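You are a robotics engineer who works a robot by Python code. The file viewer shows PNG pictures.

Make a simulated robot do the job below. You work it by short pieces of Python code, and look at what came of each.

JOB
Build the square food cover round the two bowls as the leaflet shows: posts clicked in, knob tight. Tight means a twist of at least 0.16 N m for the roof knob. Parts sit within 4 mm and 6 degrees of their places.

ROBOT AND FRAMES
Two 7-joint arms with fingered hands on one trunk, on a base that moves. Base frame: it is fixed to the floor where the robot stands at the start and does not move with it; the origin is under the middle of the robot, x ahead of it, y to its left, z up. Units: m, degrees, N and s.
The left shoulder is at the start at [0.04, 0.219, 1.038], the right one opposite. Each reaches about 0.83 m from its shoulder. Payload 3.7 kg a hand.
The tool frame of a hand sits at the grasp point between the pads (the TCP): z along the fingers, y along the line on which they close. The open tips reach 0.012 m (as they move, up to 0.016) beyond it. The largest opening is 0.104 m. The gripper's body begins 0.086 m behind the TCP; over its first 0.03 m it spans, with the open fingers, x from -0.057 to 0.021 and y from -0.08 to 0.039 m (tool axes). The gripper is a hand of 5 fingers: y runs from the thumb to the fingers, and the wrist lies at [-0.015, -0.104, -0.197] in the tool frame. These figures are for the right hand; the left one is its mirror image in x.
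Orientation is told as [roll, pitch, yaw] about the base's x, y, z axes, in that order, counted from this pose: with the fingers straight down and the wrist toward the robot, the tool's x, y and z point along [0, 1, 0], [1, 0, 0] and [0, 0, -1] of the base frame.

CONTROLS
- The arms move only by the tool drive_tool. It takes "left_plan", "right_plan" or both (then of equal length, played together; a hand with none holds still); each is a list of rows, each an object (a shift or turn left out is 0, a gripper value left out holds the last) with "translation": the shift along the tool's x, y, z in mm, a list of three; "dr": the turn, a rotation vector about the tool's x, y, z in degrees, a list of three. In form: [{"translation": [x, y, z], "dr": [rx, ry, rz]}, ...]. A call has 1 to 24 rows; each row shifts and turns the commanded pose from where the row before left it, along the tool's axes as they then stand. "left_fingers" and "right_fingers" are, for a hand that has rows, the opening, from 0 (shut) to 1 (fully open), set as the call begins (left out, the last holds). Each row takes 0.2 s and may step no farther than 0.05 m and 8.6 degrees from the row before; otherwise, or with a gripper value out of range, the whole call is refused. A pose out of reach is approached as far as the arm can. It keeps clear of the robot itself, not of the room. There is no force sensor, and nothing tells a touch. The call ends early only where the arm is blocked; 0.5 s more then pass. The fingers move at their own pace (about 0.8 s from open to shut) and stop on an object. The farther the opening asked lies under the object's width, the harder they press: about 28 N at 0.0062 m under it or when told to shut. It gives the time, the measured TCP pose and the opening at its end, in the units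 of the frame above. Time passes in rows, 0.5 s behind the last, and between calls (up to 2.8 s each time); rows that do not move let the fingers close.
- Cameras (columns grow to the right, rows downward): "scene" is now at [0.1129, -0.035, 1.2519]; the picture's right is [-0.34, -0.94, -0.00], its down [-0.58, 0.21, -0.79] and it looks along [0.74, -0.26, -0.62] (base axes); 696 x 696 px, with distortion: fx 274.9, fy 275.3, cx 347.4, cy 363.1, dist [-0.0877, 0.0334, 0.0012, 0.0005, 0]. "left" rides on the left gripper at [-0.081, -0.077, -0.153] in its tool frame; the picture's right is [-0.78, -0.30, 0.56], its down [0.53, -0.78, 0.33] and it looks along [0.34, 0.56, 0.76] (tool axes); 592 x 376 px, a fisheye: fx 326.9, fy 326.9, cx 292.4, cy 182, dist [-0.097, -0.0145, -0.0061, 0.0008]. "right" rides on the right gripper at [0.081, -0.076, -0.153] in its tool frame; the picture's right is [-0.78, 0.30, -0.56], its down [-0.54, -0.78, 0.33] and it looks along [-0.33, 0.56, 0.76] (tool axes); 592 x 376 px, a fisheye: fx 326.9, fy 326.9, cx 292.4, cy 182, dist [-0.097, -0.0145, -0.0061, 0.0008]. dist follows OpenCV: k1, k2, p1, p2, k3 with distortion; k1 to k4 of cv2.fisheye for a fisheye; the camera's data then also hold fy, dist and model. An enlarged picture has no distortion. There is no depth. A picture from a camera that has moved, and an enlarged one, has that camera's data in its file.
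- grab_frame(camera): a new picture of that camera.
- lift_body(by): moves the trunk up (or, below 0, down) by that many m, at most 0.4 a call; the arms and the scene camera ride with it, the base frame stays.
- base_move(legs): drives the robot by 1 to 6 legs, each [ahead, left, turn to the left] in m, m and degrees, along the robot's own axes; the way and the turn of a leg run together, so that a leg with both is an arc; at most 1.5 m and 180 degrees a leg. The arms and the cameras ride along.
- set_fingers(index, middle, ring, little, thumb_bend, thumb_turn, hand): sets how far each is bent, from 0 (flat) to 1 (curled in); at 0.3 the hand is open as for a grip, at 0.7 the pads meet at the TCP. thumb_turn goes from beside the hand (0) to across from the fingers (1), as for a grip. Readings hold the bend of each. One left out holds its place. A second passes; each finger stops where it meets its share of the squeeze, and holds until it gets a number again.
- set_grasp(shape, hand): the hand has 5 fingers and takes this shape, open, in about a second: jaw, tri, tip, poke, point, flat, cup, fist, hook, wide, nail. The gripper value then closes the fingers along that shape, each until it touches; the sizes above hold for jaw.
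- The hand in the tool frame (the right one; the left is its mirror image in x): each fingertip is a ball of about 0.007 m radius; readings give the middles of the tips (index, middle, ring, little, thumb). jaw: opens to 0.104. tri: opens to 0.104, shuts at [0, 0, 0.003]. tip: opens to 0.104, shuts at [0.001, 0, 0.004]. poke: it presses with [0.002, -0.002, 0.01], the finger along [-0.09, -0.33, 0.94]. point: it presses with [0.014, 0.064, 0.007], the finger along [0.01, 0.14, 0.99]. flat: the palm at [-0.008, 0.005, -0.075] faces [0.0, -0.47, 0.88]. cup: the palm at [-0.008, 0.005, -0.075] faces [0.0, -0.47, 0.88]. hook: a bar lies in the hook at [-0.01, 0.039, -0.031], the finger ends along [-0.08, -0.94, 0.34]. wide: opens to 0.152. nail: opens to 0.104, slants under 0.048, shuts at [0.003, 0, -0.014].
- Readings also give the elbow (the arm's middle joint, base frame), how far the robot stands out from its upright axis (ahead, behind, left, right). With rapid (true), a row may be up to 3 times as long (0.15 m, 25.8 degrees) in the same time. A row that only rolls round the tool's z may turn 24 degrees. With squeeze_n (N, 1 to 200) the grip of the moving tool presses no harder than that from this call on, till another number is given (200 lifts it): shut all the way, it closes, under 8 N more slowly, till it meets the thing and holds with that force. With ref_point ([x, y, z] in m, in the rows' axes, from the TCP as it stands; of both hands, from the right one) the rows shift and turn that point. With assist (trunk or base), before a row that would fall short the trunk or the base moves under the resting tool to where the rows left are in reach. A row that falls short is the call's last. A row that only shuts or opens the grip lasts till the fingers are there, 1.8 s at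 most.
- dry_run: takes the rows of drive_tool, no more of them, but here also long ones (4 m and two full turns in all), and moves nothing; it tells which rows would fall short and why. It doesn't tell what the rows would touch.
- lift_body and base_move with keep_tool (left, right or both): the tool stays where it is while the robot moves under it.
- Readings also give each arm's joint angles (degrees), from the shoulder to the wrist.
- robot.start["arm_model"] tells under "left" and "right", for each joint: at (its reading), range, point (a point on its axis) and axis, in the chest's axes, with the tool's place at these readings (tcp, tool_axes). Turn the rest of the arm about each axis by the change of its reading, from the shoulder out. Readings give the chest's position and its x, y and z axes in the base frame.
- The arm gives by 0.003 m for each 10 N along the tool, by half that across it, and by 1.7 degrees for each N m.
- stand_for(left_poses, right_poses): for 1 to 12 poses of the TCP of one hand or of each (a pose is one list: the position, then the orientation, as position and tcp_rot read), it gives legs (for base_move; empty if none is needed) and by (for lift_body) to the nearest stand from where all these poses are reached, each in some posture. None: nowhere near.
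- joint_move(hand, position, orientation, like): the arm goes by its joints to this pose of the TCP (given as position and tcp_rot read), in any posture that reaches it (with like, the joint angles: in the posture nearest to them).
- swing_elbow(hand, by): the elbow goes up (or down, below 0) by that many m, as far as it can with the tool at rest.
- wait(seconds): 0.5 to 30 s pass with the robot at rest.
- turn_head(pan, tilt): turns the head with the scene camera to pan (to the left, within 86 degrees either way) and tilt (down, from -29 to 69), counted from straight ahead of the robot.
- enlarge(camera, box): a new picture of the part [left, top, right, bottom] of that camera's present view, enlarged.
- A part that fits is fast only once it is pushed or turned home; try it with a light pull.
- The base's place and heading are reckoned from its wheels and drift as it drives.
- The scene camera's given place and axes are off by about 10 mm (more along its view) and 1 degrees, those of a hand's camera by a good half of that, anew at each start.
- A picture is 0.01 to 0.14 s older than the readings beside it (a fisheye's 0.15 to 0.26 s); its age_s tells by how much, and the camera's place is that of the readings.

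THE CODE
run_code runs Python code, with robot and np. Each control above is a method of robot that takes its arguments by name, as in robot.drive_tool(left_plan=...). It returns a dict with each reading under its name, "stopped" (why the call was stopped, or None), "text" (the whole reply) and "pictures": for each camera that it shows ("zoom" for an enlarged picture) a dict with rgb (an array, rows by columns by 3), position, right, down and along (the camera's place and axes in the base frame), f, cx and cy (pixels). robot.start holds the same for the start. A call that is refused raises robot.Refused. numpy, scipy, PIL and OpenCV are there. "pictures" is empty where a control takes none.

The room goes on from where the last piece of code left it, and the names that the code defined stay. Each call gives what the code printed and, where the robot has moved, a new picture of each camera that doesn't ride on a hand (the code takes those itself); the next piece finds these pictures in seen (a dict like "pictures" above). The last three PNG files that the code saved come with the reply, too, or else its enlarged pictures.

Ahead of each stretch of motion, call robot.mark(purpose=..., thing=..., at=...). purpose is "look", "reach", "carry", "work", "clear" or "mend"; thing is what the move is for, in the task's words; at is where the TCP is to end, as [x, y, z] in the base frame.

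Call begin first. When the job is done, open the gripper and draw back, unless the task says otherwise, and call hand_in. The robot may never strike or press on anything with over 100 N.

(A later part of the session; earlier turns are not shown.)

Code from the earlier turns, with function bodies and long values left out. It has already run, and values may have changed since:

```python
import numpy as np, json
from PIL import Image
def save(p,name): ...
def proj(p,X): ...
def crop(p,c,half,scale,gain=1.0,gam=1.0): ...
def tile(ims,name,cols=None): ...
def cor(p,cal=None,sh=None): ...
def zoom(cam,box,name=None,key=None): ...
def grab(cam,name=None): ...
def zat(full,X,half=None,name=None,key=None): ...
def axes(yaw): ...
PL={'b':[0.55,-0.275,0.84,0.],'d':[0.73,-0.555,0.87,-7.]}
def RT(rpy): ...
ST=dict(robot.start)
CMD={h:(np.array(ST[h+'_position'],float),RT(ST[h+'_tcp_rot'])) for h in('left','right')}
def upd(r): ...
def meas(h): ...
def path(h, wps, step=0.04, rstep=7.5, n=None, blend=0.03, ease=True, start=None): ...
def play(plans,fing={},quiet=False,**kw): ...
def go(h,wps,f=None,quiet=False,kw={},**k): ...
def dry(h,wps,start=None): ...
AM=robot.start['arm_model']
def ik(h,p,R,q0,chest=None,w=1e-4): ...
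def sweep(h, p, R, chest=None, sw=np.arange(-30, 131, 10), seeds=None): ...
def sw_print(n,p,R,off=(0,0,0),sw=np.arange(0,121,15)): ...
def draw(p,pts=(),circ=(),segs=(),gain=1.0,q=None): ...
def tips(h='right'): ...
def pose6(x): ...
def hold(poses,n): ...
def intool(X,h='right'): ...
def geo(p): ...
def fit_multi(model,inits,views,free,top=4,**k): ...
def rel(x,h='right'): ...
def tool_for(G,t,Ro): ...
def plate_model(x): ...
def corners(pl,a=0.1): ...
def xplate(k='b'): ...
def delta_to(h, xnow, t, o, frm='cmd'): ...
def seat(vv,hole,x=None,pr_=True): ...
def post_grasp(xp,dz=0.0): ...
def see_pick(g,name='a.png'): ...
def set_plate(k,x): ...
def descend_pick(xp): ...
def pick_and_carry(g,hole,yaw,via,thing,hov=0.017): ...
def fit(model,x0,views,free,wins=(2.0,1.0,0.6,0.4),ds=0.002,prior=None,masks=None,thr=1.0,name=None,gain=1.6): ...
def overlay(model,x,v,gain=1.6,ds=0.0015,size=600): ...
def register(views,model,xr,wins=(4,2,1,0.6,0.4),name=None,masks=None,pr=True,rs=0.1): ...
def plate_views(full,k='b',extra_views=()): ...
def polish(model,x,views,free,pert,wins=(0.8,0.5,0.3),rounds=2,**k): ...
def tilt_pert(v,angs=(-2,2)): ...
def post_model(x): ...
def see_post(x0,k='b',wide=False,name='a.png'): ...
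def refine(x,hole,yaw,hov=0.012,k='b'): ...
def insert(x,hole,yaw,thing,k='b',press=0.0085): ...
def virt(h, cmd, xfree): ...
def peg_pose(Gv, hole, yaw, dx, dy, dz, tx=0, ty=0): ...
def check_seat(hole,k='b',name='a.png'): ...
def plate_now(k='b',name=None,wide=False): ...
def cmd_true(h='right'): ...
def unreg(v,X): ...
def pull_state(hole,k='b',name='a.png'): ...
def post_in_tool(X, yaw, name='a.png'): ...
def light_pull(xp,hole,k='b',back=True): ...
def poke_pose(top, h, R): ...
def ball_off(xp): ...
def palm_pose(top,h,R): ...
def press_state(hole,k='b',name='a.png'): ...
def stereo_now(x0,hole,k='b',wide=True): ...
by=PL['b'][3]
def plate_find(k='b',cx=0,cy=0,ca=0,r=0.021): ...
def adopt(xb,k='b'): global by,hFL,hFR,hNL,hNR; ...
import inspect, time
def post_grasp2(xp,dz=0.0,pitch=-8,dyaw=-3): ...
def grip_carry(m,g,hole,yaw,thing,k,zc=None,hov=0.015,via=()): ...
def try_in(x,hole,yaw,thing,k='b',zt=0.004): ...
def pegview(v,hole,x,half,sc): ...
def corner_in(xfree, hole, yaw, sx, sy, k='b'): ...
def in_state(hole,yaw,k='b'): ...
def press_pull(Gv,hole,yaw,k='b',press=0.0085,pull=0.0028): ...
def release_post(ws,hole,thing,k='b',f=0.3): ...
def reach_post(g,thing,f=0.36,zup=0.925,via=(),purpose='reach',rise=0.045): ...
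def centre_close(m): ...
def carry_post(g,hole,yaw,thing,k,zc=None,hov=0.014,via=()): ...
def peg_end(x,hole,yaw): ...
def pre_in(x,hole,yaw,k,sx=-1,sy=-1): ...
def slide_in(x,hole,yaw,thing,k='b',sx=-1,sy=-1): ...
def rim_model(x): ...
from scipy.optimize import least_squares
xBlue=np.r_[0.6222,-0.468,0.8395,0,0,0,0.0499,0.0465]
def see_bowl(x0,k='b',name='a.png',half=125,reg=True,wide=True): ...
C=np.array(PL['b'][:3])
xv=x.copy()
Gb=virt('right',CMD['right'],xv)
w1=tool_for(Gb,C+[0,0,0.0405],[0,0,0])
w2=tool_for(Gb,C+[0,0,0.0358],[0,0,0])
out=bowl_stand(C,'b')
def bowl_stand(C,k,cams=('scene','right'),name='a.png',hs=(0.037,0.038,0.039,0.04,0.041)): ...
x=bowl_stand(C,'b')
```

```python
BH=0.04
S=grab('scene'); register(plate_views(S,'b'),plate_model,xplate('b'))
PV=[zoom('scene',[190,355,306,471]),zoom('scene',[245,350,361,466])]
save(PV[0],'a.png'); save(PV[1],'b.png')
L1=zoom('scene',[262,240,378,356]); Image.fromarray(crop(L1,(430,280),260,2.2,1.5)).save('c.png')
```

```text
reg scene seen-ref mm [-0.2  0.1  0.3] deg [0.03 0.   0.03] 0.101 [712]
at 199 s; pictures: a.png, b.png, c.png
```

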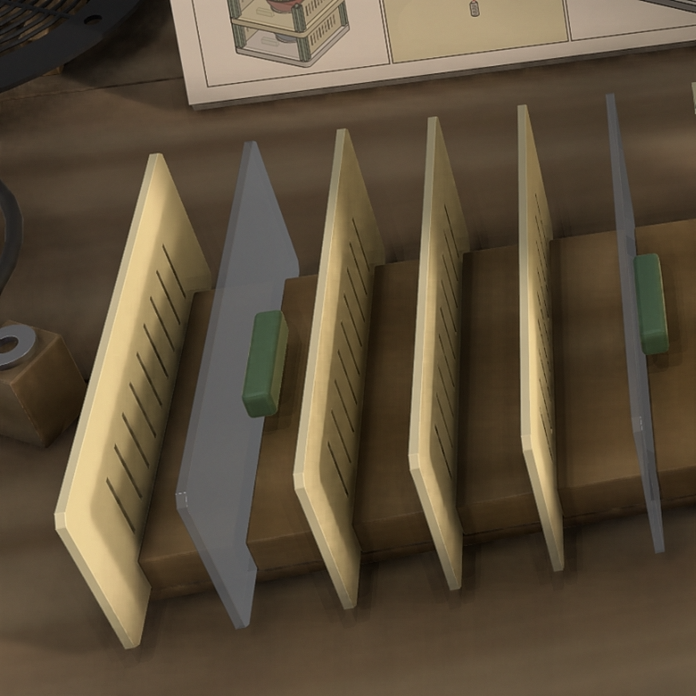

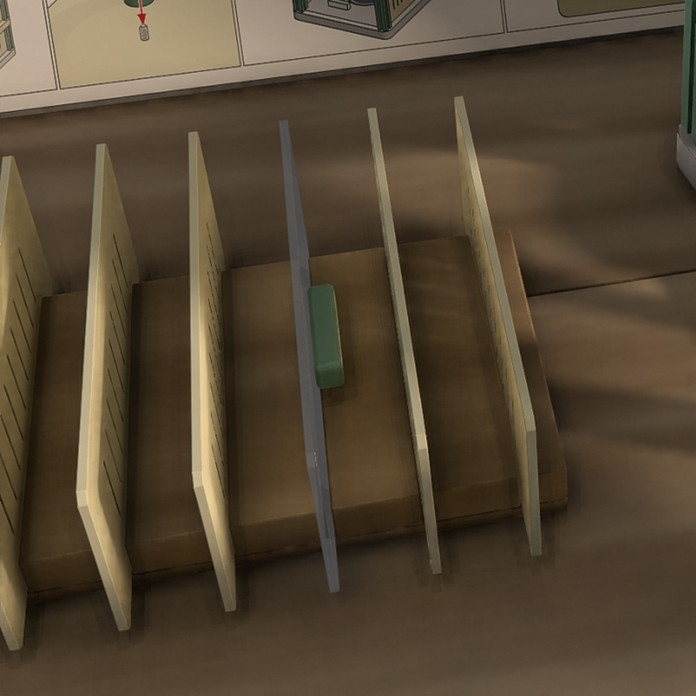

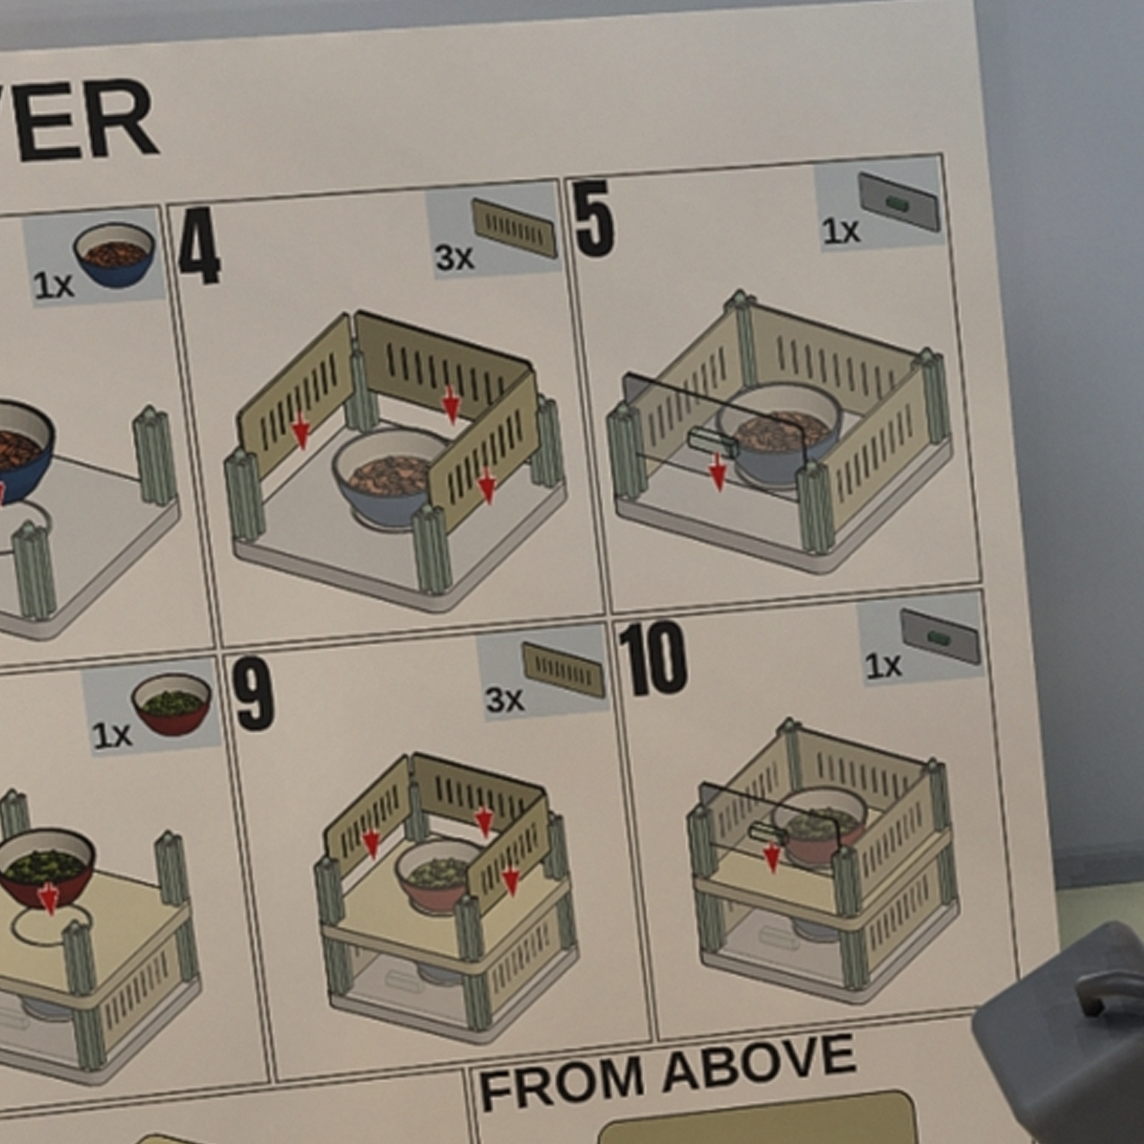

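```python
def panel_model(x):
    # origin: middle of the bottom edge; x along; 6 length, 7 height, 8 thickness, 9 corner chamfer
    a,H,t,c=x[6]/2,x[7],x[8]/2,x[9]; A=lambda *v:np.array(v,float); E=[]
    for s in(1,-1):
        for z in(0,H): E.append((A(-a+c,s*t,z),A(a-c,s*t,z)))
        for e in(1,-1):
            for rep in range(2): E.append((A(e*a,s*t,c),A(e*a,s*t,H-c)))
    for e in(1,-1):
        for rep in range(4):
            for z in(0,H): E.append((A(e*(a-c),-t,z),A(e*(a-c),t,z)))
            for z in(c,H-c): E.append((A(e*a,-t,z),A(e*a,t,z)))
    return (*pose6(x),E,[((-a+c,-t,0),(a-c,t,H)),((-a,-t,c),(a,t,H-c))])
# picked points: far top end, near top end, near bottom end
picks={7:(1,(459,96),(531,432),(535,555)),6:(1,(372,108),(423,450),(436,573)),5:(1,(284,121),(312,460),(336,592)),4:(0,(522,105),(526,442),(559,570)),3:(0,(433,117),(414,462),(456,589)),2:(0,(342,129),(299,482),(350,608)),1:(0,(251,142),(182,500),(242,628)),0:(0,(155,153),(61,521),(133,647))}
for L in (0.163,):
  for i,(vi,ft,nt,nb) in picks.items():
    q=cor(PV[vi])
    def f(y):
        ex,ey=axes(y[3]); c=np.array(y[:3]); P=np.array([c+ex*(L/2-0.002)+[0,0,y[4]],c-ex*(L/2-0.001)+[0,0,y[4]-0.001],c-ex*L/2+[0,0,0.002]])
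        return (proj(q,P)-np.array([ft,nt,nb])).ravel()
    so=least_squares(f,[0.55,0,0.805,-6,0.069]); print(i,so.x,np.abs(so.fun).max().round(1))
```

```text
7 [ 0.5439 -0.074   0.822  -6.4115  0.0617] 1.3
6 [ 0.5479 -0.0423  0.8212 -6.243   0.0618] 0.6
5 [ 0.5621 -0.0112  0.8053 -6.1327  0.0683] 0.1
4 [ 0.5653  0.0219  0.8066 -6.1618  0.068 ] 0.6
3 [ 0.5676  0.0544  0.8079 -6.1282  0.0675] 0.7
2 [ 0.5702  0.0869  0.8092 -6.0923  0.0669] 0.6
1 [ 0.5764  0.1199  0.8054 -6.319   0.0682] 0.2
0 [ 0.5774  0.1519  0.8089 -5.9865  0.0674] 0.9
at 199 s; pictures: none, as the robot has not moved
```

```python
PND=[0.163,0.0688,0.0034,0.002]; RK={}; ims=[]
for i,(vi,ft,nt,nb) in picks.items():
    q=cor(PV[vi])
    def f(y):
        ex,ey=axes(y[2]); c=np.array([y[0],y[1],0.8045]); L=y[4]; P=np.array([c+ex*(L/2-0.002)+[0,0,y[3]],c-ex*(L/2-0.001)+[0,0,y[3]-0.001],c-ex*L/2+[0,0,0.002]])
        return (proj(q,P)-np.array([ft,nt,nb])).ravel()
    y=least_squares(f,[0.55,0,-6,0.069,0.163]).x
    x,info=fit(panel_model,np.r_[y[0],y[1],0.8045,0,0,y[2],y[4],y[3],0.0034,0.002],[PV[vi]],[0,1,3,5,6,7,8,9],wins=(0.8,0.5,0.35)); RK[i]=x; print(i,x,info['med'])
    if i in(7,5,2): ims.append(overlay(panel_model,x,PV[vi],1.5))
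tile(ims,'a.png')
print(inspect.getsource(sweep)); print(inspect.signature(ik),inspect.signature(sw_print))
```

```text
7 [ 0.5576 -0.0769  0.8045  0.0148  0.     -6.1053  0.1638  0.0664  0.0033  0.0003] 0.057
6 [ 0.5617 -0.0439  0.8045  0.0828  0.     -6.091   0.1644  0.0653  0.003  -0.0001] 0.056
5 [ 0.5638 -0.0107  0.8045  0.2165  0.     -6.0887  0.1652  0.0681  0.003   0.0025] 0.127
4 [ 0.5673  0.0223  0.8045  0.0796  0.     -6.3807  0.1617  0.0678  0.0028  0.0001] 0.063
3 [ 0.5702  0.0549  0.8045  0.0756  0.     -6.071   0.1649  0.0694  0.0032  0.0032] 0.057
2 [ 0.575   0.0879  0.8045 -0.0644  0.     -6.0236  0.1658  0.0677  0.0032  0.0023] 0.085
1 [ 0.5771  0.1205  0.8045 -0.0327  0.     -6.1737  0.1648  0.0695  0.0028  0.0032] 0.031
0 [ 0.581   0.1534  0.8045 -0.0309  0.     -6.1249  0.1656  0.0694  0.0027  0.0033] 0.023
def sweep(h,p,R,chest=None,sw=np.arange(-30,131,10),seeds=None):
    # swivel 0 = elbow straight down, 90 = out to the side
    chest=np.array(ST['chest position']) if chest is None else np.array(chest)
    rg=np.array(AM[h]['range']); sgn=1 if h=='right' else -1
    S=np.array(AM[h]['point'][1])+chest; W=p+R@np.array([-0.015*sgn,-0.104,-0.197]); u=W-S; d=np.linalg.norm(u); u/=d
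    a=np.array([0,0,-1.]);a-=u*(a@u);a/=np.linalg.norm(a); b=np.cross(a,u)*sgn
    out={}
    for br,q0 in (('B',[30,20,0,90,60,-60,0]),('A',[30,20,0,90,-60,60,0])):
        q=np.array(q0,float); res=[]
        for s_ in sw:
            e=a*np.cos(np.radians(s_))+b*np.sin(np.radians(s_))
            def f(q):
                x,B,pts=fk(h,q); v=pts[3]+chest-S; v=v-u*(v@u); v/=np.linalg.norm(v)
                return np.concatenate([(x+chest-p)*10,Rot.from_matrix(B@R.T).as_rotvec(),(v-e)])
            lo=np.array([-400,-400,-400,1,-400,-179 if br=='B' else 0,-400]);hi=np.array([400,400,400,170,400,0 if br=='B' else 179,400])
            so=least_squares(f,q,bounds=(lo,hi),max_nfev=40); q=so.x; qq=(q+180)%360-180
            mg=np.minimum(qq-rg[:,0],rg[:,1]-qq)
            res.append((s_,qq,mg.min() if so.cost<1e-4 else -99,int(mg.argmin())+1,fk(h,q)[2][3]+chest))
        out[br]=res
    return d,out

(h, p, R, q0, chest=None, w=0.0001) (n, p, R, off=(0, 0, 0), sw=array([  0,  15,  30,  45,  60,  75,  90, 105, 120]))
at 199 s; pictures: a.png
```

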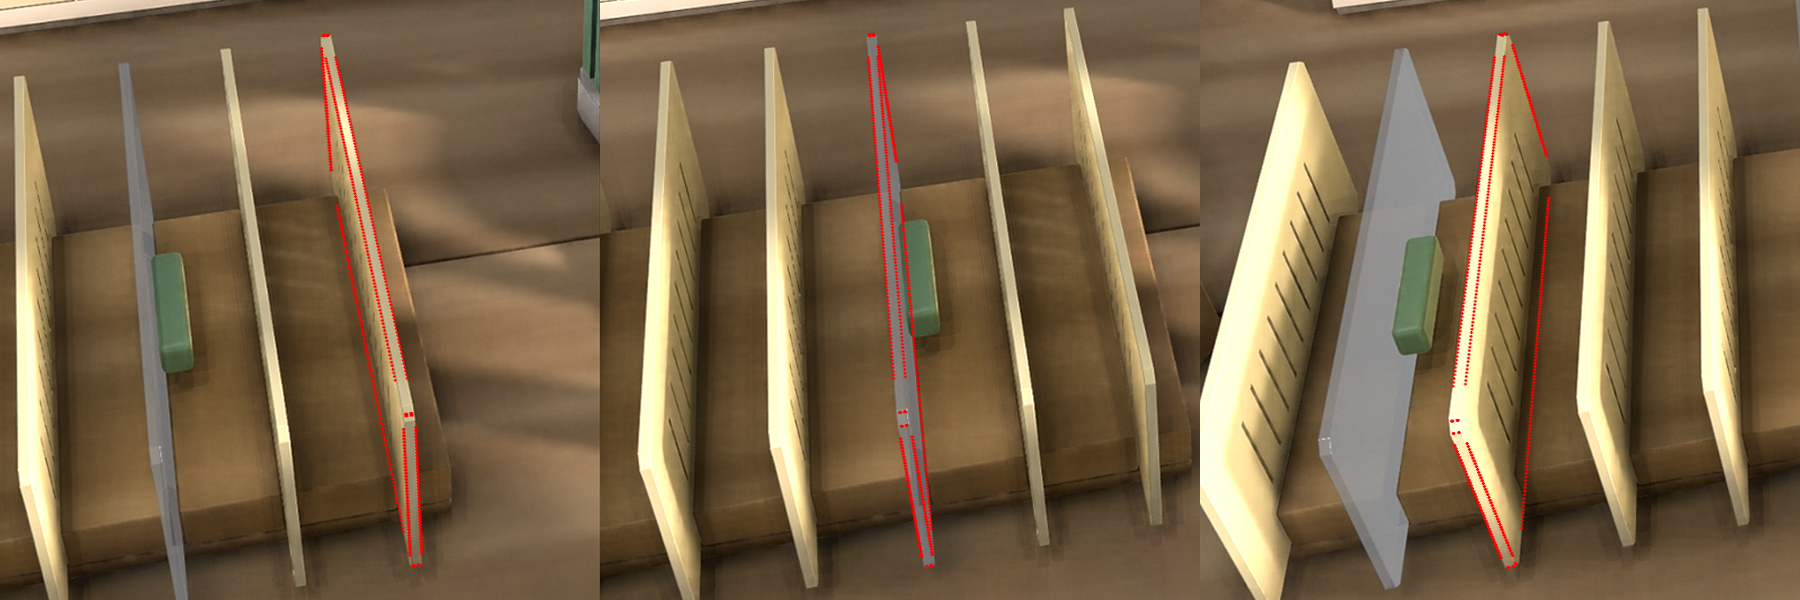

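```python
PND=[0.1648,0.0694,0.003,0.0032]; RYAW=-6.1; exr,eyr=axes(RYAW)
for i in range(8): RK[i]=np.r_[np.array([0.5808,0.1533,0.8045])-eyr*0.03307*i,0,0,RYAW,PND]
print([RK[i][:2].round(4) for i in range(8)])
print(AM['right']['range'],AM['left']['range'])
C=np.array(PL['b'][:3]); ex,ey=axes(by)
def best(h,p,R):
    d,out=sweep(h,np.array(p),R,sw=np.arange(0,121,15)); return {br:[(int(r[0]),int(r[2]),r[3]) for r in res if r[2]>-90] for br,res in out.items() if br=='B'},round(d,2)
for n,p,yaw in [('rack7',RK[7][:3]+[0,0,0.06],84),('rack0',RK[0][:3]+[0,0,0.06],84),('left',C+ey*0.087+[0,0,0.06],96),('right',C-ey*0.087+[0,0,0.06],96),('right hi',C-ey*0.087+[0,0,0.23],96),('left hi',C+ey*0.087+[0,0,0.23],96),('back hi',C+ex*0.087+[0,0,0.23],6),('front hi',C-ex*0.087+[0,0,0.23],6)]:
    print('R',n,best('right',p,RT([0,0,yaw])))
for n,p,yaw in [('rack7',RK[7][:3]+[0,0,0.06],-96),('rack0',RK[0][:3]+[0,0,0.06],-96),('left',C+ey*0.087+[0,0,0.06],-84),('right',C-ey*0.087+[0,0,0.06],-84),('right hi',C-ey*0.087+[0,0,0.23],-84),('back hi',C+ex*0.087+[0,0,0.23],6)]:
    print('L',n,best('left',p,RT([0,0,yaw])))
```

```text
[array([0.5808, 0.1533]), array([0.5773, 0.1204]), array([0.5738, 0.0875]), array([0.5703, 0.0547]), array([0.5667, 0.0218]), array([ 0.5632, -0.0111]), array([ 0.5597, -0.044 ]), array([ 0.5562, -0.0769])]
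[[-66.0, 170.0], [-23.0, 147.0], [-147.0, 147.0], [2.0, 144.0], [-164.0, 164.0], [-115.0, 115.0], [-172.0, 172.0]] [[-66.0, 170.0], [-23.0, 147.0], [-147.0, 147.0], [2.0, 144.0], [-164.0, 164.0], [-115.0, 115.0], [-172.0, 172.0]]
R rack7 ({'B': [(0, -8, 6), (15, 0, 6), (30, 9, 6), (45, 19, 6), (60, 30, 6), (75, 41, 6), (90, 47, 5), (105, 33, 5), (120, 16, 5)]}, np.float64(0.47))
R rack0 ({'B': [(0, 1, 2), (15, 8, 2), (30, 15, 2), (45, 20, 2), (60, 24, 2), (75, 27, 2), (90, 28, 2), (105, 27, 2), (120, 21, 5)]}, np.float64(0.54))
R left ({'B': [(0, -19, 6), (15, -11, 6), (30, -2, 6), (45, 7, 6), (60, 16, 6), (75, 25, 6), (90, 33, 6), (105, 23, 5), (120, 9, 5)]}, np.float64(0.51))
R right ({'B': [(0, -13, 6), (15, -9, 6), (30, -5, 6), (45, -1, 6), (60, 3, 6), (75, 7, 6), (90, 11, 6), (105, 14, 6), (120, 9, 5)]}, np.float64(0.59))
R right hi ({'B': []}, np.float64(0.63))
R left hi ({'B': [(0, -24, 6), (15, -17, 6), (30, -10, 6), (45, -2, 6), (60, 5, 6), (75, 11, 6), (90, 17, 6), (105, 13, 5), (120, 1, 5)]}, np.float64(0.55))
R back hi ({'B': [(0, 0, 6), (15, 4, 6), (30, 9, 6), (45, 16, 6), (60, 24, 6), (75, 33, 6), (90, 42, 6), (105, 27, 3), (120, 8, 3)]}, np.float64(0.52))
R front hi ({'B': [(0, -28, 6), (15, -19, 6), (30, -8, 6), (45, 3, 6), (60, 15, 6), (75, 28, 6), (90, 7, 1), (105, -11, 3)]}, np.float64(0.38))
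L rack7 ({'B': [(0, 0, 2), (15, 7, 2), (30, 13, 2), (45, 18, 2), (60, 23, 2), (75, 25, 2), (90, 26, 2), (105, 25, 2), (120, 16, 5)]}, np.float64(0.54))
L rack0 ({'B': [(0, -8, 6), (15, -1, 6), (30, 7, 6), (45, 16, 6), (60, 25, 6), (75, 34, 6), (90, 40, 5), (105, 26, 5), (120, 10, 5)]}, np.float64(0.51))
L left ({'B': [(0, -13, 2), (15, -8, 2), (30, -5, 2), (45, -2, 2), (60, 0, 2), (75, 1, 2), (90, 2, 2), (105, 2, 2), (120, 0, 2)]}, np.float64(0.59))
L right ({'B': []}, np.float64(0.72))
L right hi ({'B': []}, np.float64(0.75))
L back hi ({'B': []}, np.float64(0.74))
at 199 s; pictures: none, as the robot has not moved
```

```python
def panel_grasp(xp,dep=0.011,xo=-0.0015):
    R=RT([0,0,xp[5]+90]); mid=np.array(xp[:3])+[0,0,PND[1]-dep]
    return mid-R@np.array([xo,0,0.0035]),R
w=panel_grasp(RK[7]); c0,S0_=CMD['right']
pl=lambda side,z:(C+side*ey*0.087+[0,0,z],RT([0,0,by+90]))
r=dry('right',[(c0+[0,0,0.085],S0_),(w[0]+[0,0,0.06],w[1]),w,(w[0]+[0,0,0.11],w[1]),pl(-1,0.15),pl(-1,0.06),pl(-1,0.1),(w[0]+[0,0,0.06],w[1]),w,(w[0]+[0,0,0.11],w[1]),pl(1,0.15),pl(1,0.06)])
go('right',[(c0+[0,0,0.085],S0_)],step=0.03)
upd(robot.set_grasp(shape='tri',hand='right')); print(ST['right_fingertips'])
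robot.mark(purpose='reach',thing='first panel',at=[float(v) for v in w[0]])
ps=path('right',[(np.r_[w[0][:2],0.925],w[1]),(w[0]+[0,0,0.03],w[1])],step=0.04,rstep=8.0,blend=0.02); print(len(ps))
play({'right':hold(ps,3)},{'right':0.15},squeeze_n=10); print(ST['right_fingertips'],ST['right_joint angles'],ST['right_elbow'])
Rr=grab('right','a.png')
```

```text
every row is in reach
right fingertips at the last pose, as now bent (base frame): [[0.548, -0.136, 0.881], [0.566, -0.134, 0.88], [0.582, -0.131, 0.884], [0.597, -0.133, 0.904], [0.569, -0.271, 0.881]]
t=200.0 right pos [ 0.569  -0.2864  0.9305] rot [-1.2, 1.4, -31.7] gap 0.1212 | meas-cmd mm [ 1.7 -2.1  0. ] deg [-0.14 -0.03  0.32] stopped None
[[0.0076, 0.0575, 0.0029], [-0.0091, 0.0591, 0.0042], [-0.0252, -0.0072, -0.0518], [-0.0355, -0.0071, -0.056], [0.0002, -0.0599, 0.0022]]
17
t=205.6 right pos [ 0.5557 -0.077   0.8954] rot [0.2, -0.1, 83.8] gap 0.0164 | meas-cmd mm [ 1.  -0.3 -1. ] deg [ 0.12  0.19 -0.1 ] stopped None
[[0.0093, 0.0144, 0.0043], [-0.009, 0.0153, 0.0024], [-0.025, -0.007, -0.0549], [-0.0373, -0.0085, -0.0621], [0.0, -0.0161, 0.0033]] [78.0, 38.3, -61.0, 86.8, 101.8, -81.2, -37.3] [0.3458, -0.3612, 0.9968]
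at 206 s; pictures: scene, a.png
```

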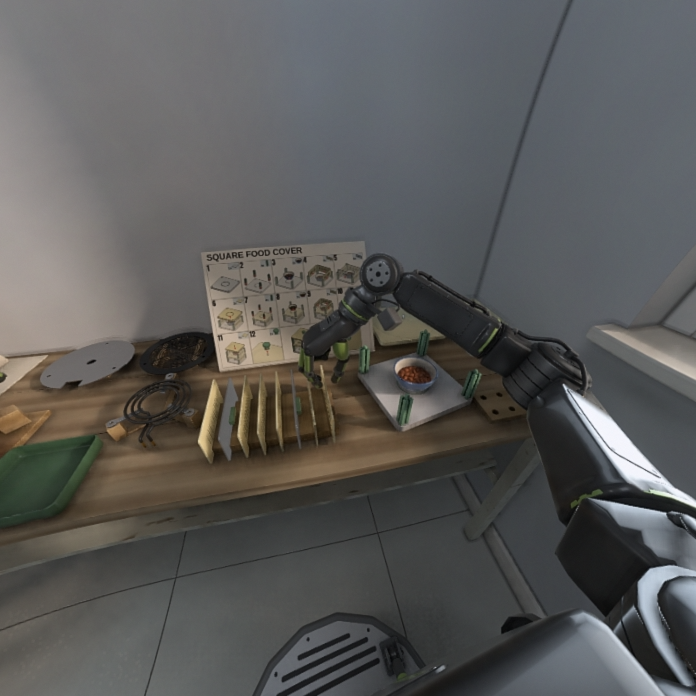

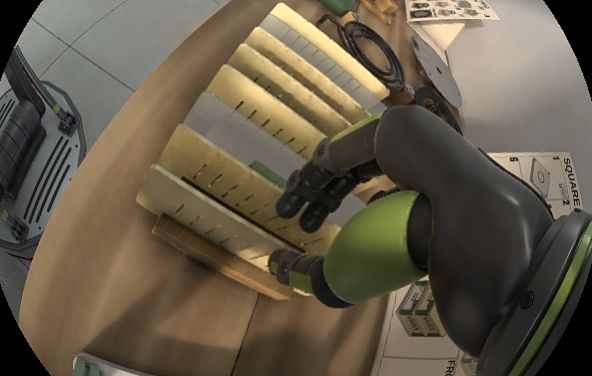

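```python
S=grab('scene'); register(plate_views(S,'b'),plate_model,xplate('b')); Rr=grab('right')
top=RK[7][:3]+[0,0,0.06]; ps=zat(S,top); pr=zat(Rr,top-exr*0.03,110); pr2=zat(Rr,top-exr*0.075-[0,0,0.02],60)
inits=[RK[7]+np.r_[dx,dy,dz,np.zeros(7)] for dx in np.arange(-.004,.0041,.002) for dy in np.arange(-.004,.0041,.001) for dz in (-.003,0,.003)]
x1,info=fit_multi(panel_model,inits,[pr,pr2],[0,1,2,5],wins=(2,1,0.6,0.4),top=4); print('hand',x1[:6],((x1[:3]-RK[7][:3])*1e3).round(1),info)
print('top edge in tool',(intool(x1[:3]+[0,0,PND[1]])*1e3).round(1))
tp=tips(); tile([draw(ps,[],[(t,.007) for t in tp],gain=1.5),overlay(panel_model,x1,pr,1.1),overlay(panel_model,x1,pr2,1.1)],'a.png')
```

```text
reg scene seen-ref mm [-0.3  0.1  0.3] deg [ 0.04 -0.02  0.03] 0.095 [737]
hand [ 0.5532 -0.0714  0.8019  0.      0.     -6.0201] [-3.   5.5 -2.6] {'med': 0.149, 'n': [291, 186], 'sd': array([0.    , 0.0001, 0.0003, 0.0389]), 'score': 0.361}
top edge in tool [ 3.   5.2 24.1]
at 206 s; pictures: none, as the robot has not moved
```

View a.png

```text
The path a.png is not an absolute path, it should start with `/`. Maybe you meant /a.png?
```

```python
tile([crop({'rgb':draw(ps,[],[(t,.007) for t in tp],gain=1.5)},(348,300),200,1.5),overlay(panel_model,x1,pr,1.1),overlay(panel_model,x1,pr2,1.1)],'d.png')
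```

```text
at 206 s; pictures: d.png
```

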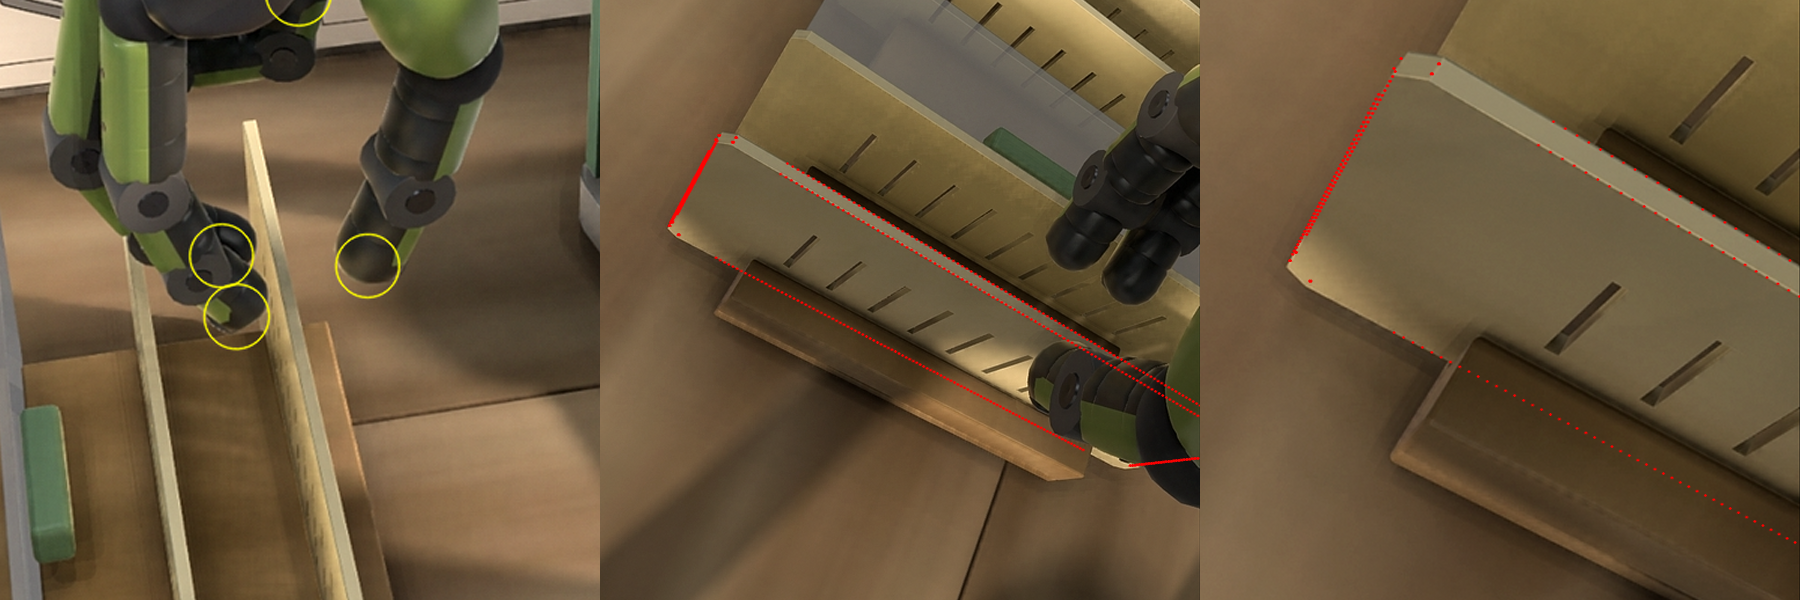

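```python
cam0=cor(PV[1])['position']; res=[]
pr3=zat(Rr,top+exr*0.08-[0,0,0.04],60)
for sc in (1.0,0.995,0.99,0.985,0.98,0.975):
    x0=RK[7].copy(); x0[:3]=cam0+(x0[:3]-cam0)*sc; x0[6:]*=sc
    inits=[x0+np.r_[dx,dy,0,np.zeros(7)] for dx in np.arange(-.004,.0041,.001) for dy in np.arange(-.004,.0061,.001)]
    x1,info=fit_multi(panel_model,inits,[pr,pr2,pr3],[0,1,5],wins=(2,1,0.6,0.4),top=4); print(sc,x0[:3],x0[6:8],'hand-scene',((x1[:3]-x0[:3])*1e3).round(1),round(x1[5],2),info['med'],info['score']); res.append(x1)
tile([overlay(panel_model,res[3],v,1.1) for v in (pr,pr2,pr3)],'a.png')
```

```text
1.0 [ 0.5562 -0.0769  0.8045] [0.1648 0.0694] hand-scene [-3.   4.2  0. ] -6.02 0.185 0.259
0.995 [ 0.5542 -0.0765  0.8068] [0.164  0.0691] hand-scene [-1.4  2.9  0. ] -6.04 0.211 0.25
0.99 [ 0.5523 -0.076   0.809 ] [0.1632 0.0687] hand-scene [0.2 1.6 0. ] -6.07 0.056 0.237
0.985 [ 0.5503 -0.0756  0.8113] [0.1623 0.0684] hand-scene [1.8 0.3 0. ] -6.03 0.052 0.223
0.98 [ 0.5483 -0.0752  0.8136] [0.1615 0.068 ] hand-scene [ 3.3 -1.1  0. ] -6.08 0.048 0.216
0.975 [ 0.5464 -0.0748  0.8159] [0.1607 0.0677] hand-scene [4.9 0.5 0. ] -6.1 0.227 0.206
at 206 s; pictures: a.png
```

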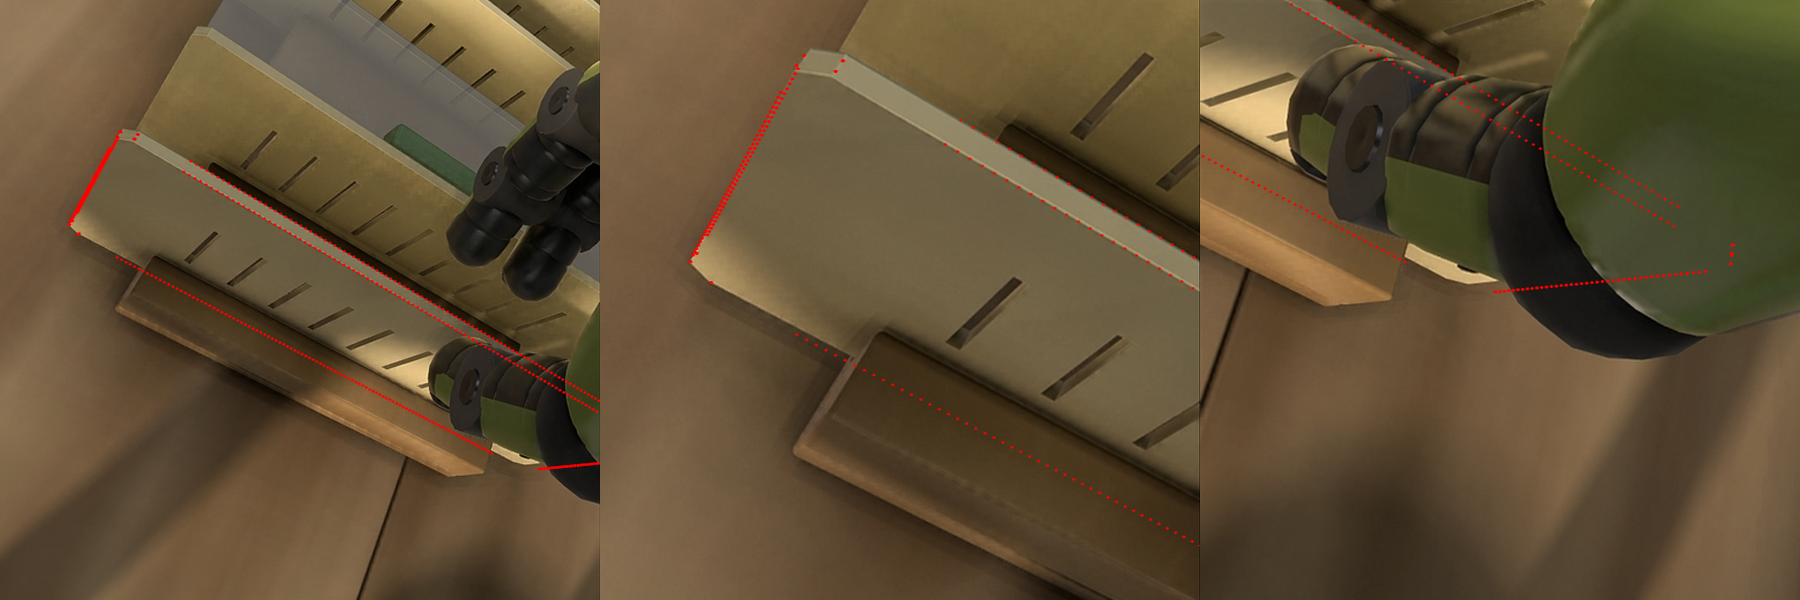

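```python
PND=[0.1632,0.0687,0.003,0.0032]
for i in range(8): RK[i]=np.r_[np.array([0.5766,0.1540,0.807])-eyr*0.0328*i,0,0,RYAW,PND]
print(RK[7][:3])
w=panel_grasp(RK[7],xo=0); p,R=meas('right'); c0,S0_=CMD['right']
c1=c0+np.array([w[0][0]-p[0],-0.0002,w[0][2]-p[2]]); print(c1-c0)
play({'right':path('right',[(c1,S0_)],step=0.01)})
S=grab('scene'); Rr=grab('right'); ps=zat(S,top); pr=zat(Rr,top,80)
tile([crop(ps,(348,330),150,2,1.5),crop(pr,(296,296),296,1,1.1)],'a.png')
```

```text
[ 0.5522 -0.0743  0.807 ]
[-0.0035 -0.0002 -0.0272]
t=207.0 right pos [ 0.5511 -0.0779  0.8698] rot [0.1, -0.2, 83.8] gap 0.0157 | meas-cmd mm [-0.1 -1.   0.6] deg [ 0.21  0.08 -0.1 ] stopped None
at 207 s; pictures: scene, a.png
```

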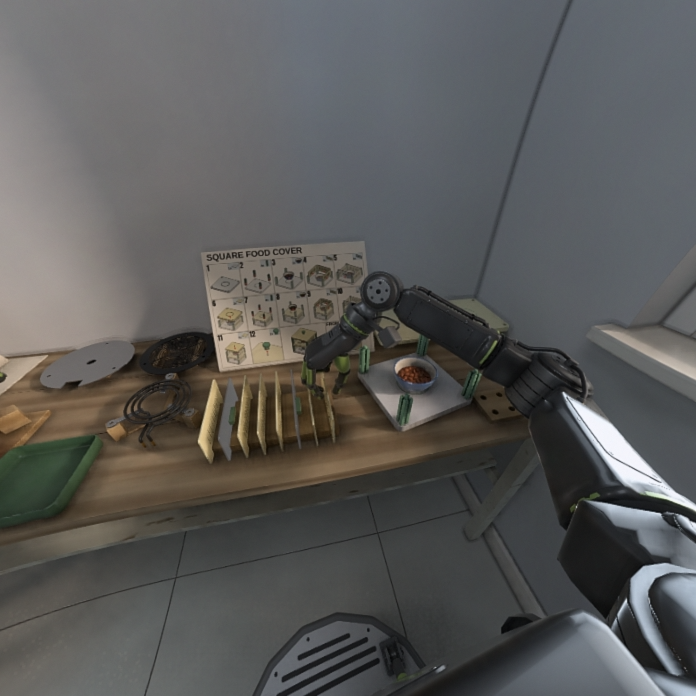

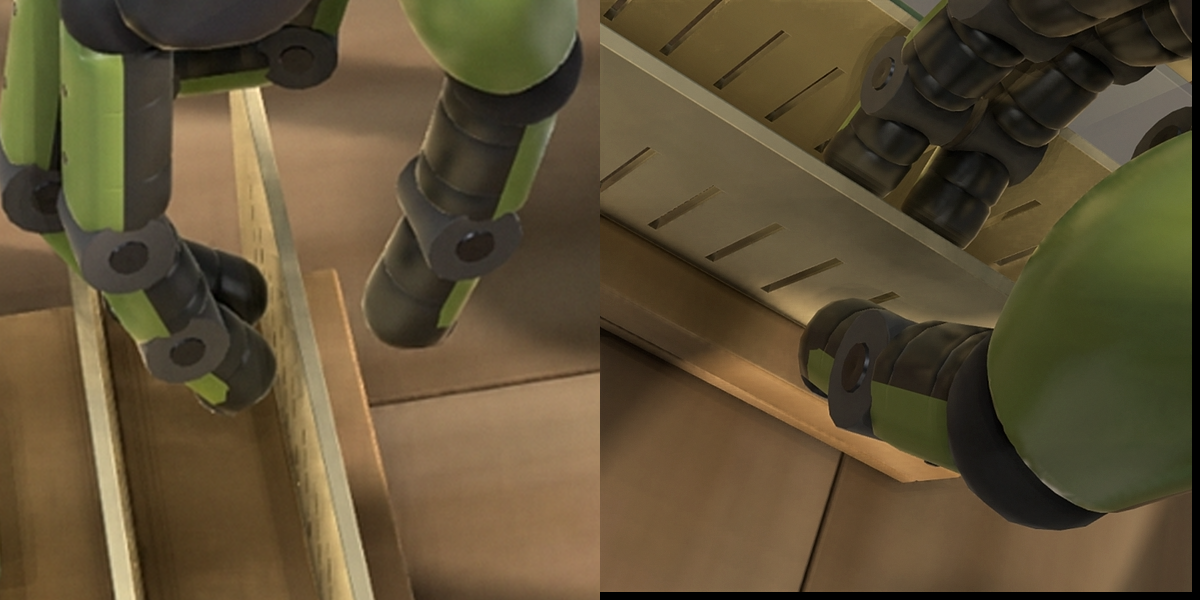

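```python
c0,S0_=CMD['right']; c1=c0+S0_@np.array([-0.001,0.003,0.0015])
play({'right':[(c1,S0_)]*2},{'right':0.0},squeeze_n=10); print(ST['right_fingertips'])
side=C-ey*0.087
robot.mark(purpose='carry',thing='first panel',at=[float(v) for v in side+[0,0,0.061]])
play({'right':hold(path('right',[(c1+[0,0,0.03],S0_)],step=0.012),1)}); print(ST['right_fingertips'])
S=grab('scene'); register(plate_views(S,'b'),plate_model,xplate('b')); Rr=grab('right')
x0=RK[7]+np.r_[0,0,0.03,np.zeros(7)]; mid=x0[:3]+[0,0,0.035]
ps=zat(S,mid); pr=zat(Rr,mid-exr*0.02,125)
inits=[x0+np.r_[dx,dy,0,a,0,b,np.zeros(4)] for dx in (-.002,0,.002) for dy in np.arange(-.006,.0061,.0015) for a in (-6,-3,0,3,6) for b in (-3,-1.5,0,1.5,3)]
x1,i1=fit_multi(panel_model,inits,[ps],range(6),wins=(2,1,0.6,0.4),top=4); print(x1[:6],i1)
x2,i2=fit_multi(panel_model,inits,[pr],range(6),wins=(2,1,0.6,0.4),top=4); print(x2[:6],i2)
tile([overlay(panel_model,x1,ps,1.3),overlay(panel_model,x2,pr,1.1)],'a.png')
```

```text
t=207.9 right pos [ 0.5538 -0.0737  0.8684] rot [0.1, 0.0, 83.8] gap 0.0 | meas-cmd mm [1.3 0.3 0.7] deg [ 0.01  0.1  -0.1 ] stopped None
[[0.009, 0.0063, 0.004], [-0.008, 0.0051, 0.0046], [-0.025, -0.007, -0.0549], [-0.0373, -0.0085, -0.0621], [-0.0004, -0.0105, 0.0039]]
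t=209.0 right pos [ 0.5538 -0.0749  0.8989] rot [0.1, 0.0, 83.8] gap 0.0 | meas-cmd mm [ 1.3 -0.9  1.2] deg [ 0.01  0.1  -0.1 ] stopped None
[[0.009, 0.0063, 0.004], [-0.0086, 0.0049, 0.0042], [-0.024, -0.0068, -0.0627], [-0.0354, -0.0069, -0.0692], [0.0004, -0.0085, 0.0032]]
reg scene seen-ref mm [-0.3  0.2  0.4] deg [ 0.06 -0.01  0.04] 0.101 [739]
[ 0.553  -0.0799  0.8364 -3.0188  0.4067 -8.6802] {'med': 0.12, 'n': [435], 'sd': array([0.0004, 0.0001, 0.0004, 0.0313, 0.0722, 0.016 ]), 'score': 0.77}
[ 0.5501 -0.0775  0.8387 -2.6271  0.1664 -8.5597] {'med': 0.051, 'n': [362], 'sd': array([0.0001, 0.0001, 0.0002, 0.0516, 0.0818, 0.0542]), 'score': 0.53}
at 209 s; pictures: scene, a.png
```

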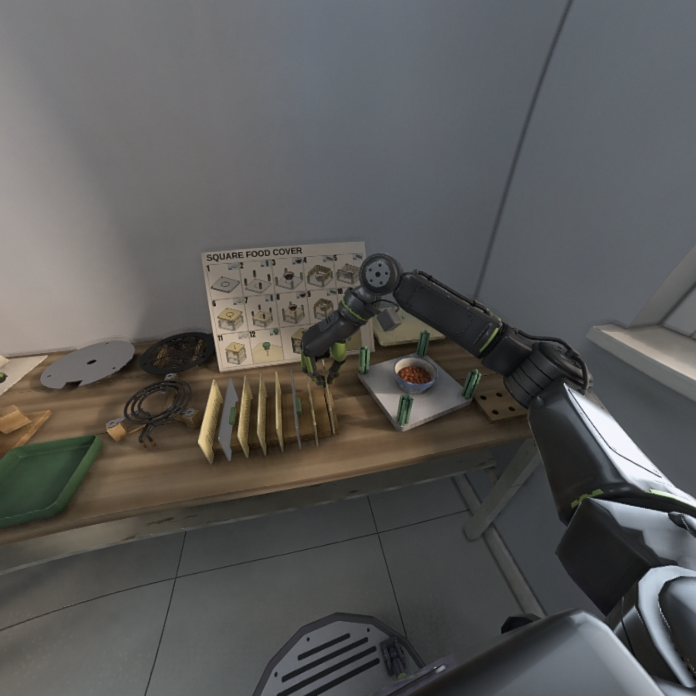

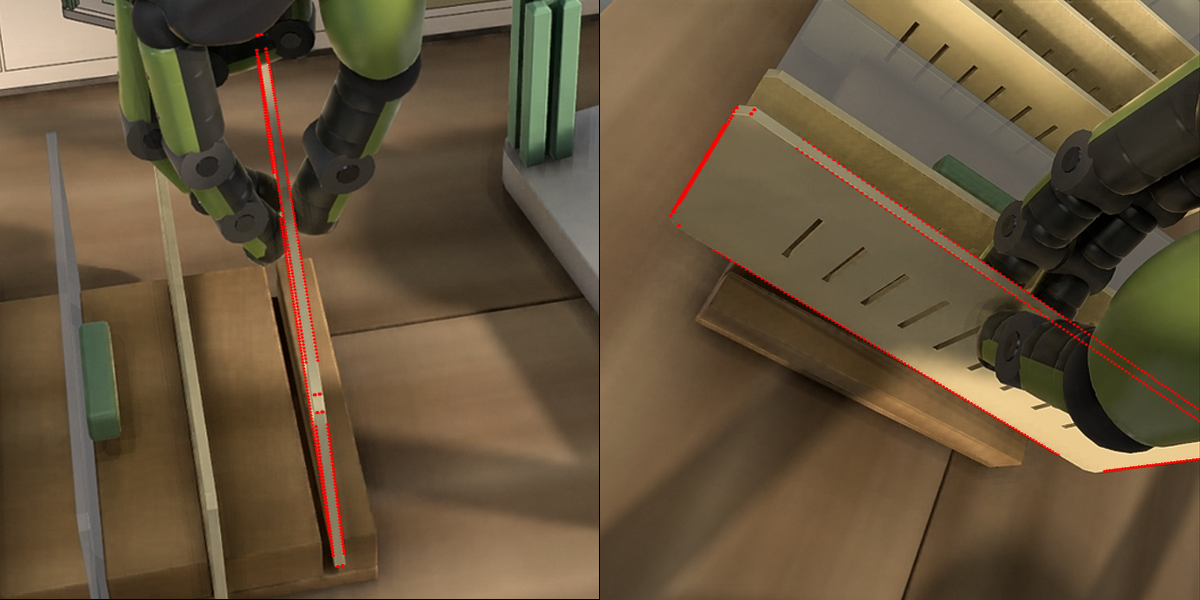

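```python
Gp=rel(x2); print(Gp[0]*1e3); HOV=0.0701+0.011
yw=by; w=tool_for(Gp,side+[0,0,HOV],[0,0,yw]); c0,S0_=CMD['right']; w=(w[0]-[0.002,0.001,0],w[1]); zc=w[0][2]+0.012
wps=[(np.r_[c0[:2],zc],S0_),(np.r_[w[0][:2],zc],w[1]),w]
r=dry('right',wps+[(w[0]-[0,0,HOV],w[1])])
if 'every row is in reach' in r['text']:
    ps=path('right',wps,step=0.035,blend=0.02); play({'right':hold(ps,3)}); print(ST['right_joint angles'],ST['right_elbow'])
    Rr=grab('right','a.png')
```

```text
[ 3.2869 -2.9963 60.1618]
right hand would fall short: row 2, 3 (row 2: joint 6 at its end (1 is at the shoulder); short by 0.016 m and 1.0 degrees; another posture of the arm reaches the last pose; with assist the robot looks for a place from which the rows are in reach)
right fingertips at the last pose, as now bent (base frame): [[0.572, -0.371, 0.875], [0.589, -0.37, 0.875], [0.607, -0.383, 0.941], [0.619, -0.382, 0.947], [0.583, -0.384, 0.875]]
at 209 s; pictures: scene
```

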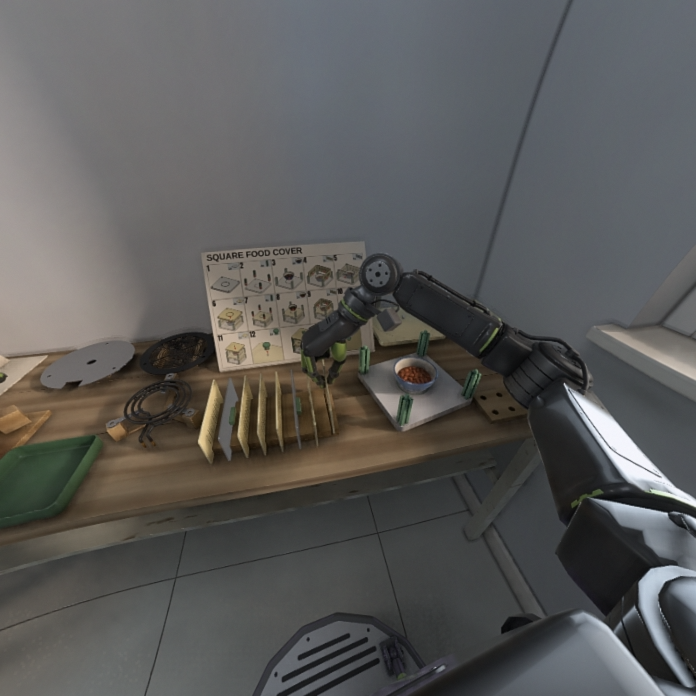

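```python
def marg(p,R,dz,dx=0,dy=0,h='right',sw=np.arange(30,121,15)):
    d,out=sweep(h,np.array(p),R,np.array(ST['chest position'])+[dx,dy,dz],sw); return f'd={d:.3f} '+' '.join(f'{s}:{m:.0f}(j{j})' for s,q,m,j,e in out['B'] if m>-90)
for dz in (0,0.07,0.12,0.17):
    print('dz',dz)
    print(' hover R ',marg(w[0]+[0,0,0.012],w[1],dz)); print(' seat R  ',marg(w[0]-[0,0,HOV],w[1],dz)); print(' hover R2',marg(w[0]+[0,0,0.098],w[1],dz))
    g=panel_grasp(RK[6]); print(' rack6   ',marg(g[0],g[1],dz)); g=panel_grasp(RK[0]); print(' rack0   ',marg(g[0],g[1],dz))
```

```text
dz 0
 hover R  d=0.616 
 seat R   d=0.604 30:-6(j6) 45:-3(j6) 60:0(j6) 75:3(j6) 90:6(j6) 105:9(j6) 120:9(j5)
 hover R2 d=0.639 
 rack6    d=0.467 30:11(j6) 45:21(j6) 60:32(j6) 75:43(j6) 90:49(j5) 105:35(j5) 120:18(j5)
 rack0    d=0.537 30:15(j2) 45:21(j2) 60:25(j2) 75:28(j2) 90:29(j2) 105:29(j2) 120:23(j5)
dz 0.07
 hover R  d=0.606 30:-8(j6) 45:-5(j6) 60:-2(j6) 75:1(j6) 90:4(j6) 105:6(j6) 120:8(j6)
 seat R   d=0.605 30:-1(j6) 45:2(j6) 60:5(j6) 75:8(j6) 90:11(j6) 105:14(j6) 120:11(j5)
 hover R2 d=0.619 
 rack6    d=0.469 30:16(j6) 45:26(j6) 60:37(j6) 75:48(j6) 90:54(j5) 105:38(j3) 120:21(j3)
 rack0    d=0.538 30:17(j2) 45:22(j2) 60:26(j2) 75:28(j2) 90:29(j2) 105:28(j2) 120:24(j5)
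dz 0.12
 hover R  d=0.603 30:-5(j6) 45:-1(j6) 60:2(j6) 75:6(j6) 90:9(j6) 105:11(j6) 120:9(j5)
 seat R   d=0.610 30:5(j6) 45:7(j6) 60:9(j6) 75:11(j6) 90:12(j6) 105:13(j4) 120:12(j5)
 hover R2 d=0.610 30:-9(j6) 45:-7(j6) 60:-5(j6) 75:-3(j6) 90:-1(j6) 105:0(j6) 120:1(j6)
 rack6    d=0.476 30:21(j6) 45:31(j6) 60:41(j6) 75:52(j6) 90:56(j3) 105:38(j3) 120:21(j3)
 rack0    d=0.544 30:17(j2) 45:22(j2) 60:26(j2) 75:28(j2) 90:28(j2) 105:27(j2) 120:24(j2)
dz 0.17
 hover R  d=0.605 30:-0(j6) 45:3(j6) 60:6(j6) 75:9(j6) 90:12(j6) 105:14(j6) 120:11(j5)
 seat R   d=0.619 
 hover R2 d=0.605 30:-7(j6) 45:-4(j6) 60:-0(j6) 75:3(j6) 90:5(j6) 105:8(j6) 120:8(j5)
 rack6    d=0.489 30:26(j6) 45:35(j6) 60:45(j6) 75:55(j6) 90:56(j3) 105:38(j3) 120:21(j3)
 rack0    d=0.555 30:17(j2) 45:21(j2) 60:25(j2) 75:26(j2) 90:26(j2) 105:25(j2) 120:22(j2)
at 209 s; pictures: none, as the robot has not moved
```

```python
for nm,pt,yw in (('right -180',C-ey*0.087,by-180),('left',C+ey*0.087,by),('left -180',C+ey*0.087,by-180),('back',C+ex*0.087,by-90),('front',C-ex*0.087,by-90)):
    for z in (0,0.093,0.18):
        w=tool_for(Gp,pt+[0,0,z],[0,0,yw]); print(nm,z,marg(w[0],w[1],0.0 if z<0.1 else 0.07))
```

```text
right -180 0 d=0.462 30:-12(j6) 45:-12(j6) 60:-9(j6) 75:-2(j6) 90:6(j6) 105:15(j6) 120:11(j3)
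right -180 0.093 d=0.477 30:-19(j6) 45:-19(j6) 60:-15(j6) 75:-8(j6) 90:0(j6) 105:10(j6) 120:11(j3)
right -180 0.18 d=0.482 30:-19(j6) 45:-19(j6) 60:-16(j6) 75:-9(j6) 90:-0(j6) 105:9(j6) 120:11(j3)
left 0 d=0.520 30:-2(j6) 45:7(j6) 60:16(j6) 75:24(j6) 90:31(j6) 105:20(j5) 120:6(j5)
left 0.093 d=0.534 30:-7(j6) 45:2(j6) 60:10(j6) 75:17(j6) 90:24(j6) 105:15(j5) 120:2(j5)
left 0.18 d=0.538 30:-7(j6) 45:1(j6) 60:9(j6) 75:16(j6) 90:22(j6) 105:14(j5) 120:1(j5)
left -180 0 d=0.442 30:-28(j6) 45:-29(j6) 60:-25(j6) 75:-17(j6) 90:-8(j6) 105:3(j6) 120:14(j6)
left -180 0.093 d=0.458 30:-34(j6) 45:-36(j6) 60:-32(j6) 75:-24(j6) 90:-14(j6) 105:-3(j6) 120:8(j6)
left -180 0.18 d=0.463 30:-35(j6) 45:-37(j6) 60:-33(j6) 75:-25(j6) 90:-15(j6) 105:-4(j6) 120:6(j6)
back 0 d=0.476 30:24(j6) 45:31(j6) 60:40(j6) 75:49(j6) 90:55(j3) 105:30(j3) 120:8(j3)
back 0.093 d=0.491 30:16(j6) 45:23(j6) 60:32(j6) 75:42(j6) 90:50(j3) 105:26(j3) 120:6(j3)
back 0.18 d=0.495 30:15(j6) 45:22(j6) 60:31(j6) 75:41(j6) 90:49(j3) 105:26(j3) 120:6(j3)
front 0 d=0.323 30:8(j6) 45:19(j6) 60:20(j4) 75:20(j4) 90:20(j4) 105:20(j4) 120:20(j4)
front 0.093 d=0.345 30:-1(j6) 45:11(j6) 60:24(j6) 75:25(j4) 90:0(j3)
front 0.18 d=0.351 30:-2(j6) 45:10(j6) 60:23(j6) 75:26(j4) 90:1(j3)
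at 209 s; pictures: none, as the robot has not moved
```

```python
side=C+ey*0.087; yw=by
robot.mark(purpose='carry',thing='first panel',at=[float(v) for v in side+[0,0,0.061]])
w=tool_for(Gp,side+[0,0,HOV],[0,0,yw]); c0,S0_=CMD['right']; w=(w[0]-[0.001,0.0,0.001],w[1]); zc=w[0][2]+0.014
wps=[(np.r_[c0[:2],zc],S0_),(np.r_[w[0][:2],zc],w[1]),w]
r=dry('right',wps+[(w[0]-[0,0,HOV],w[1])])
if 'every row is in reach' in r['text']:
    ps=path('right',wps,step=0.035,blend=0.02); play({'right':hold(ps,3)}); print(ST['right_joint angles'],ST['right_elbow'])
    Rr=grab('right','a.png')
```

```text
every row is in reach
right fingertips at the last pose, as now bent (base frame): [[0.554, -0.197, 0.874], [0.572, -0.196, 0.874], [0.589, -0.209, 0.94], [0.601, -0.208, 0.946], [0.565, -0.21, 0.874]]
t=211.1 right pos [ 0.5654 -0.2021  0.9587] rot [0.0, -2.7, 98.5] gap 0.0 | meas-cmd mm [ 3.3 -0.6 -0.2] deg [0.06 0.18 0.03] stopped None
[85.3, 42.3, -56.0, 66.0, 113.3, -103.7, -65.5] [0.3395, -0.377, 1.0297]
at 211 s; pictures: scene, a.png
```

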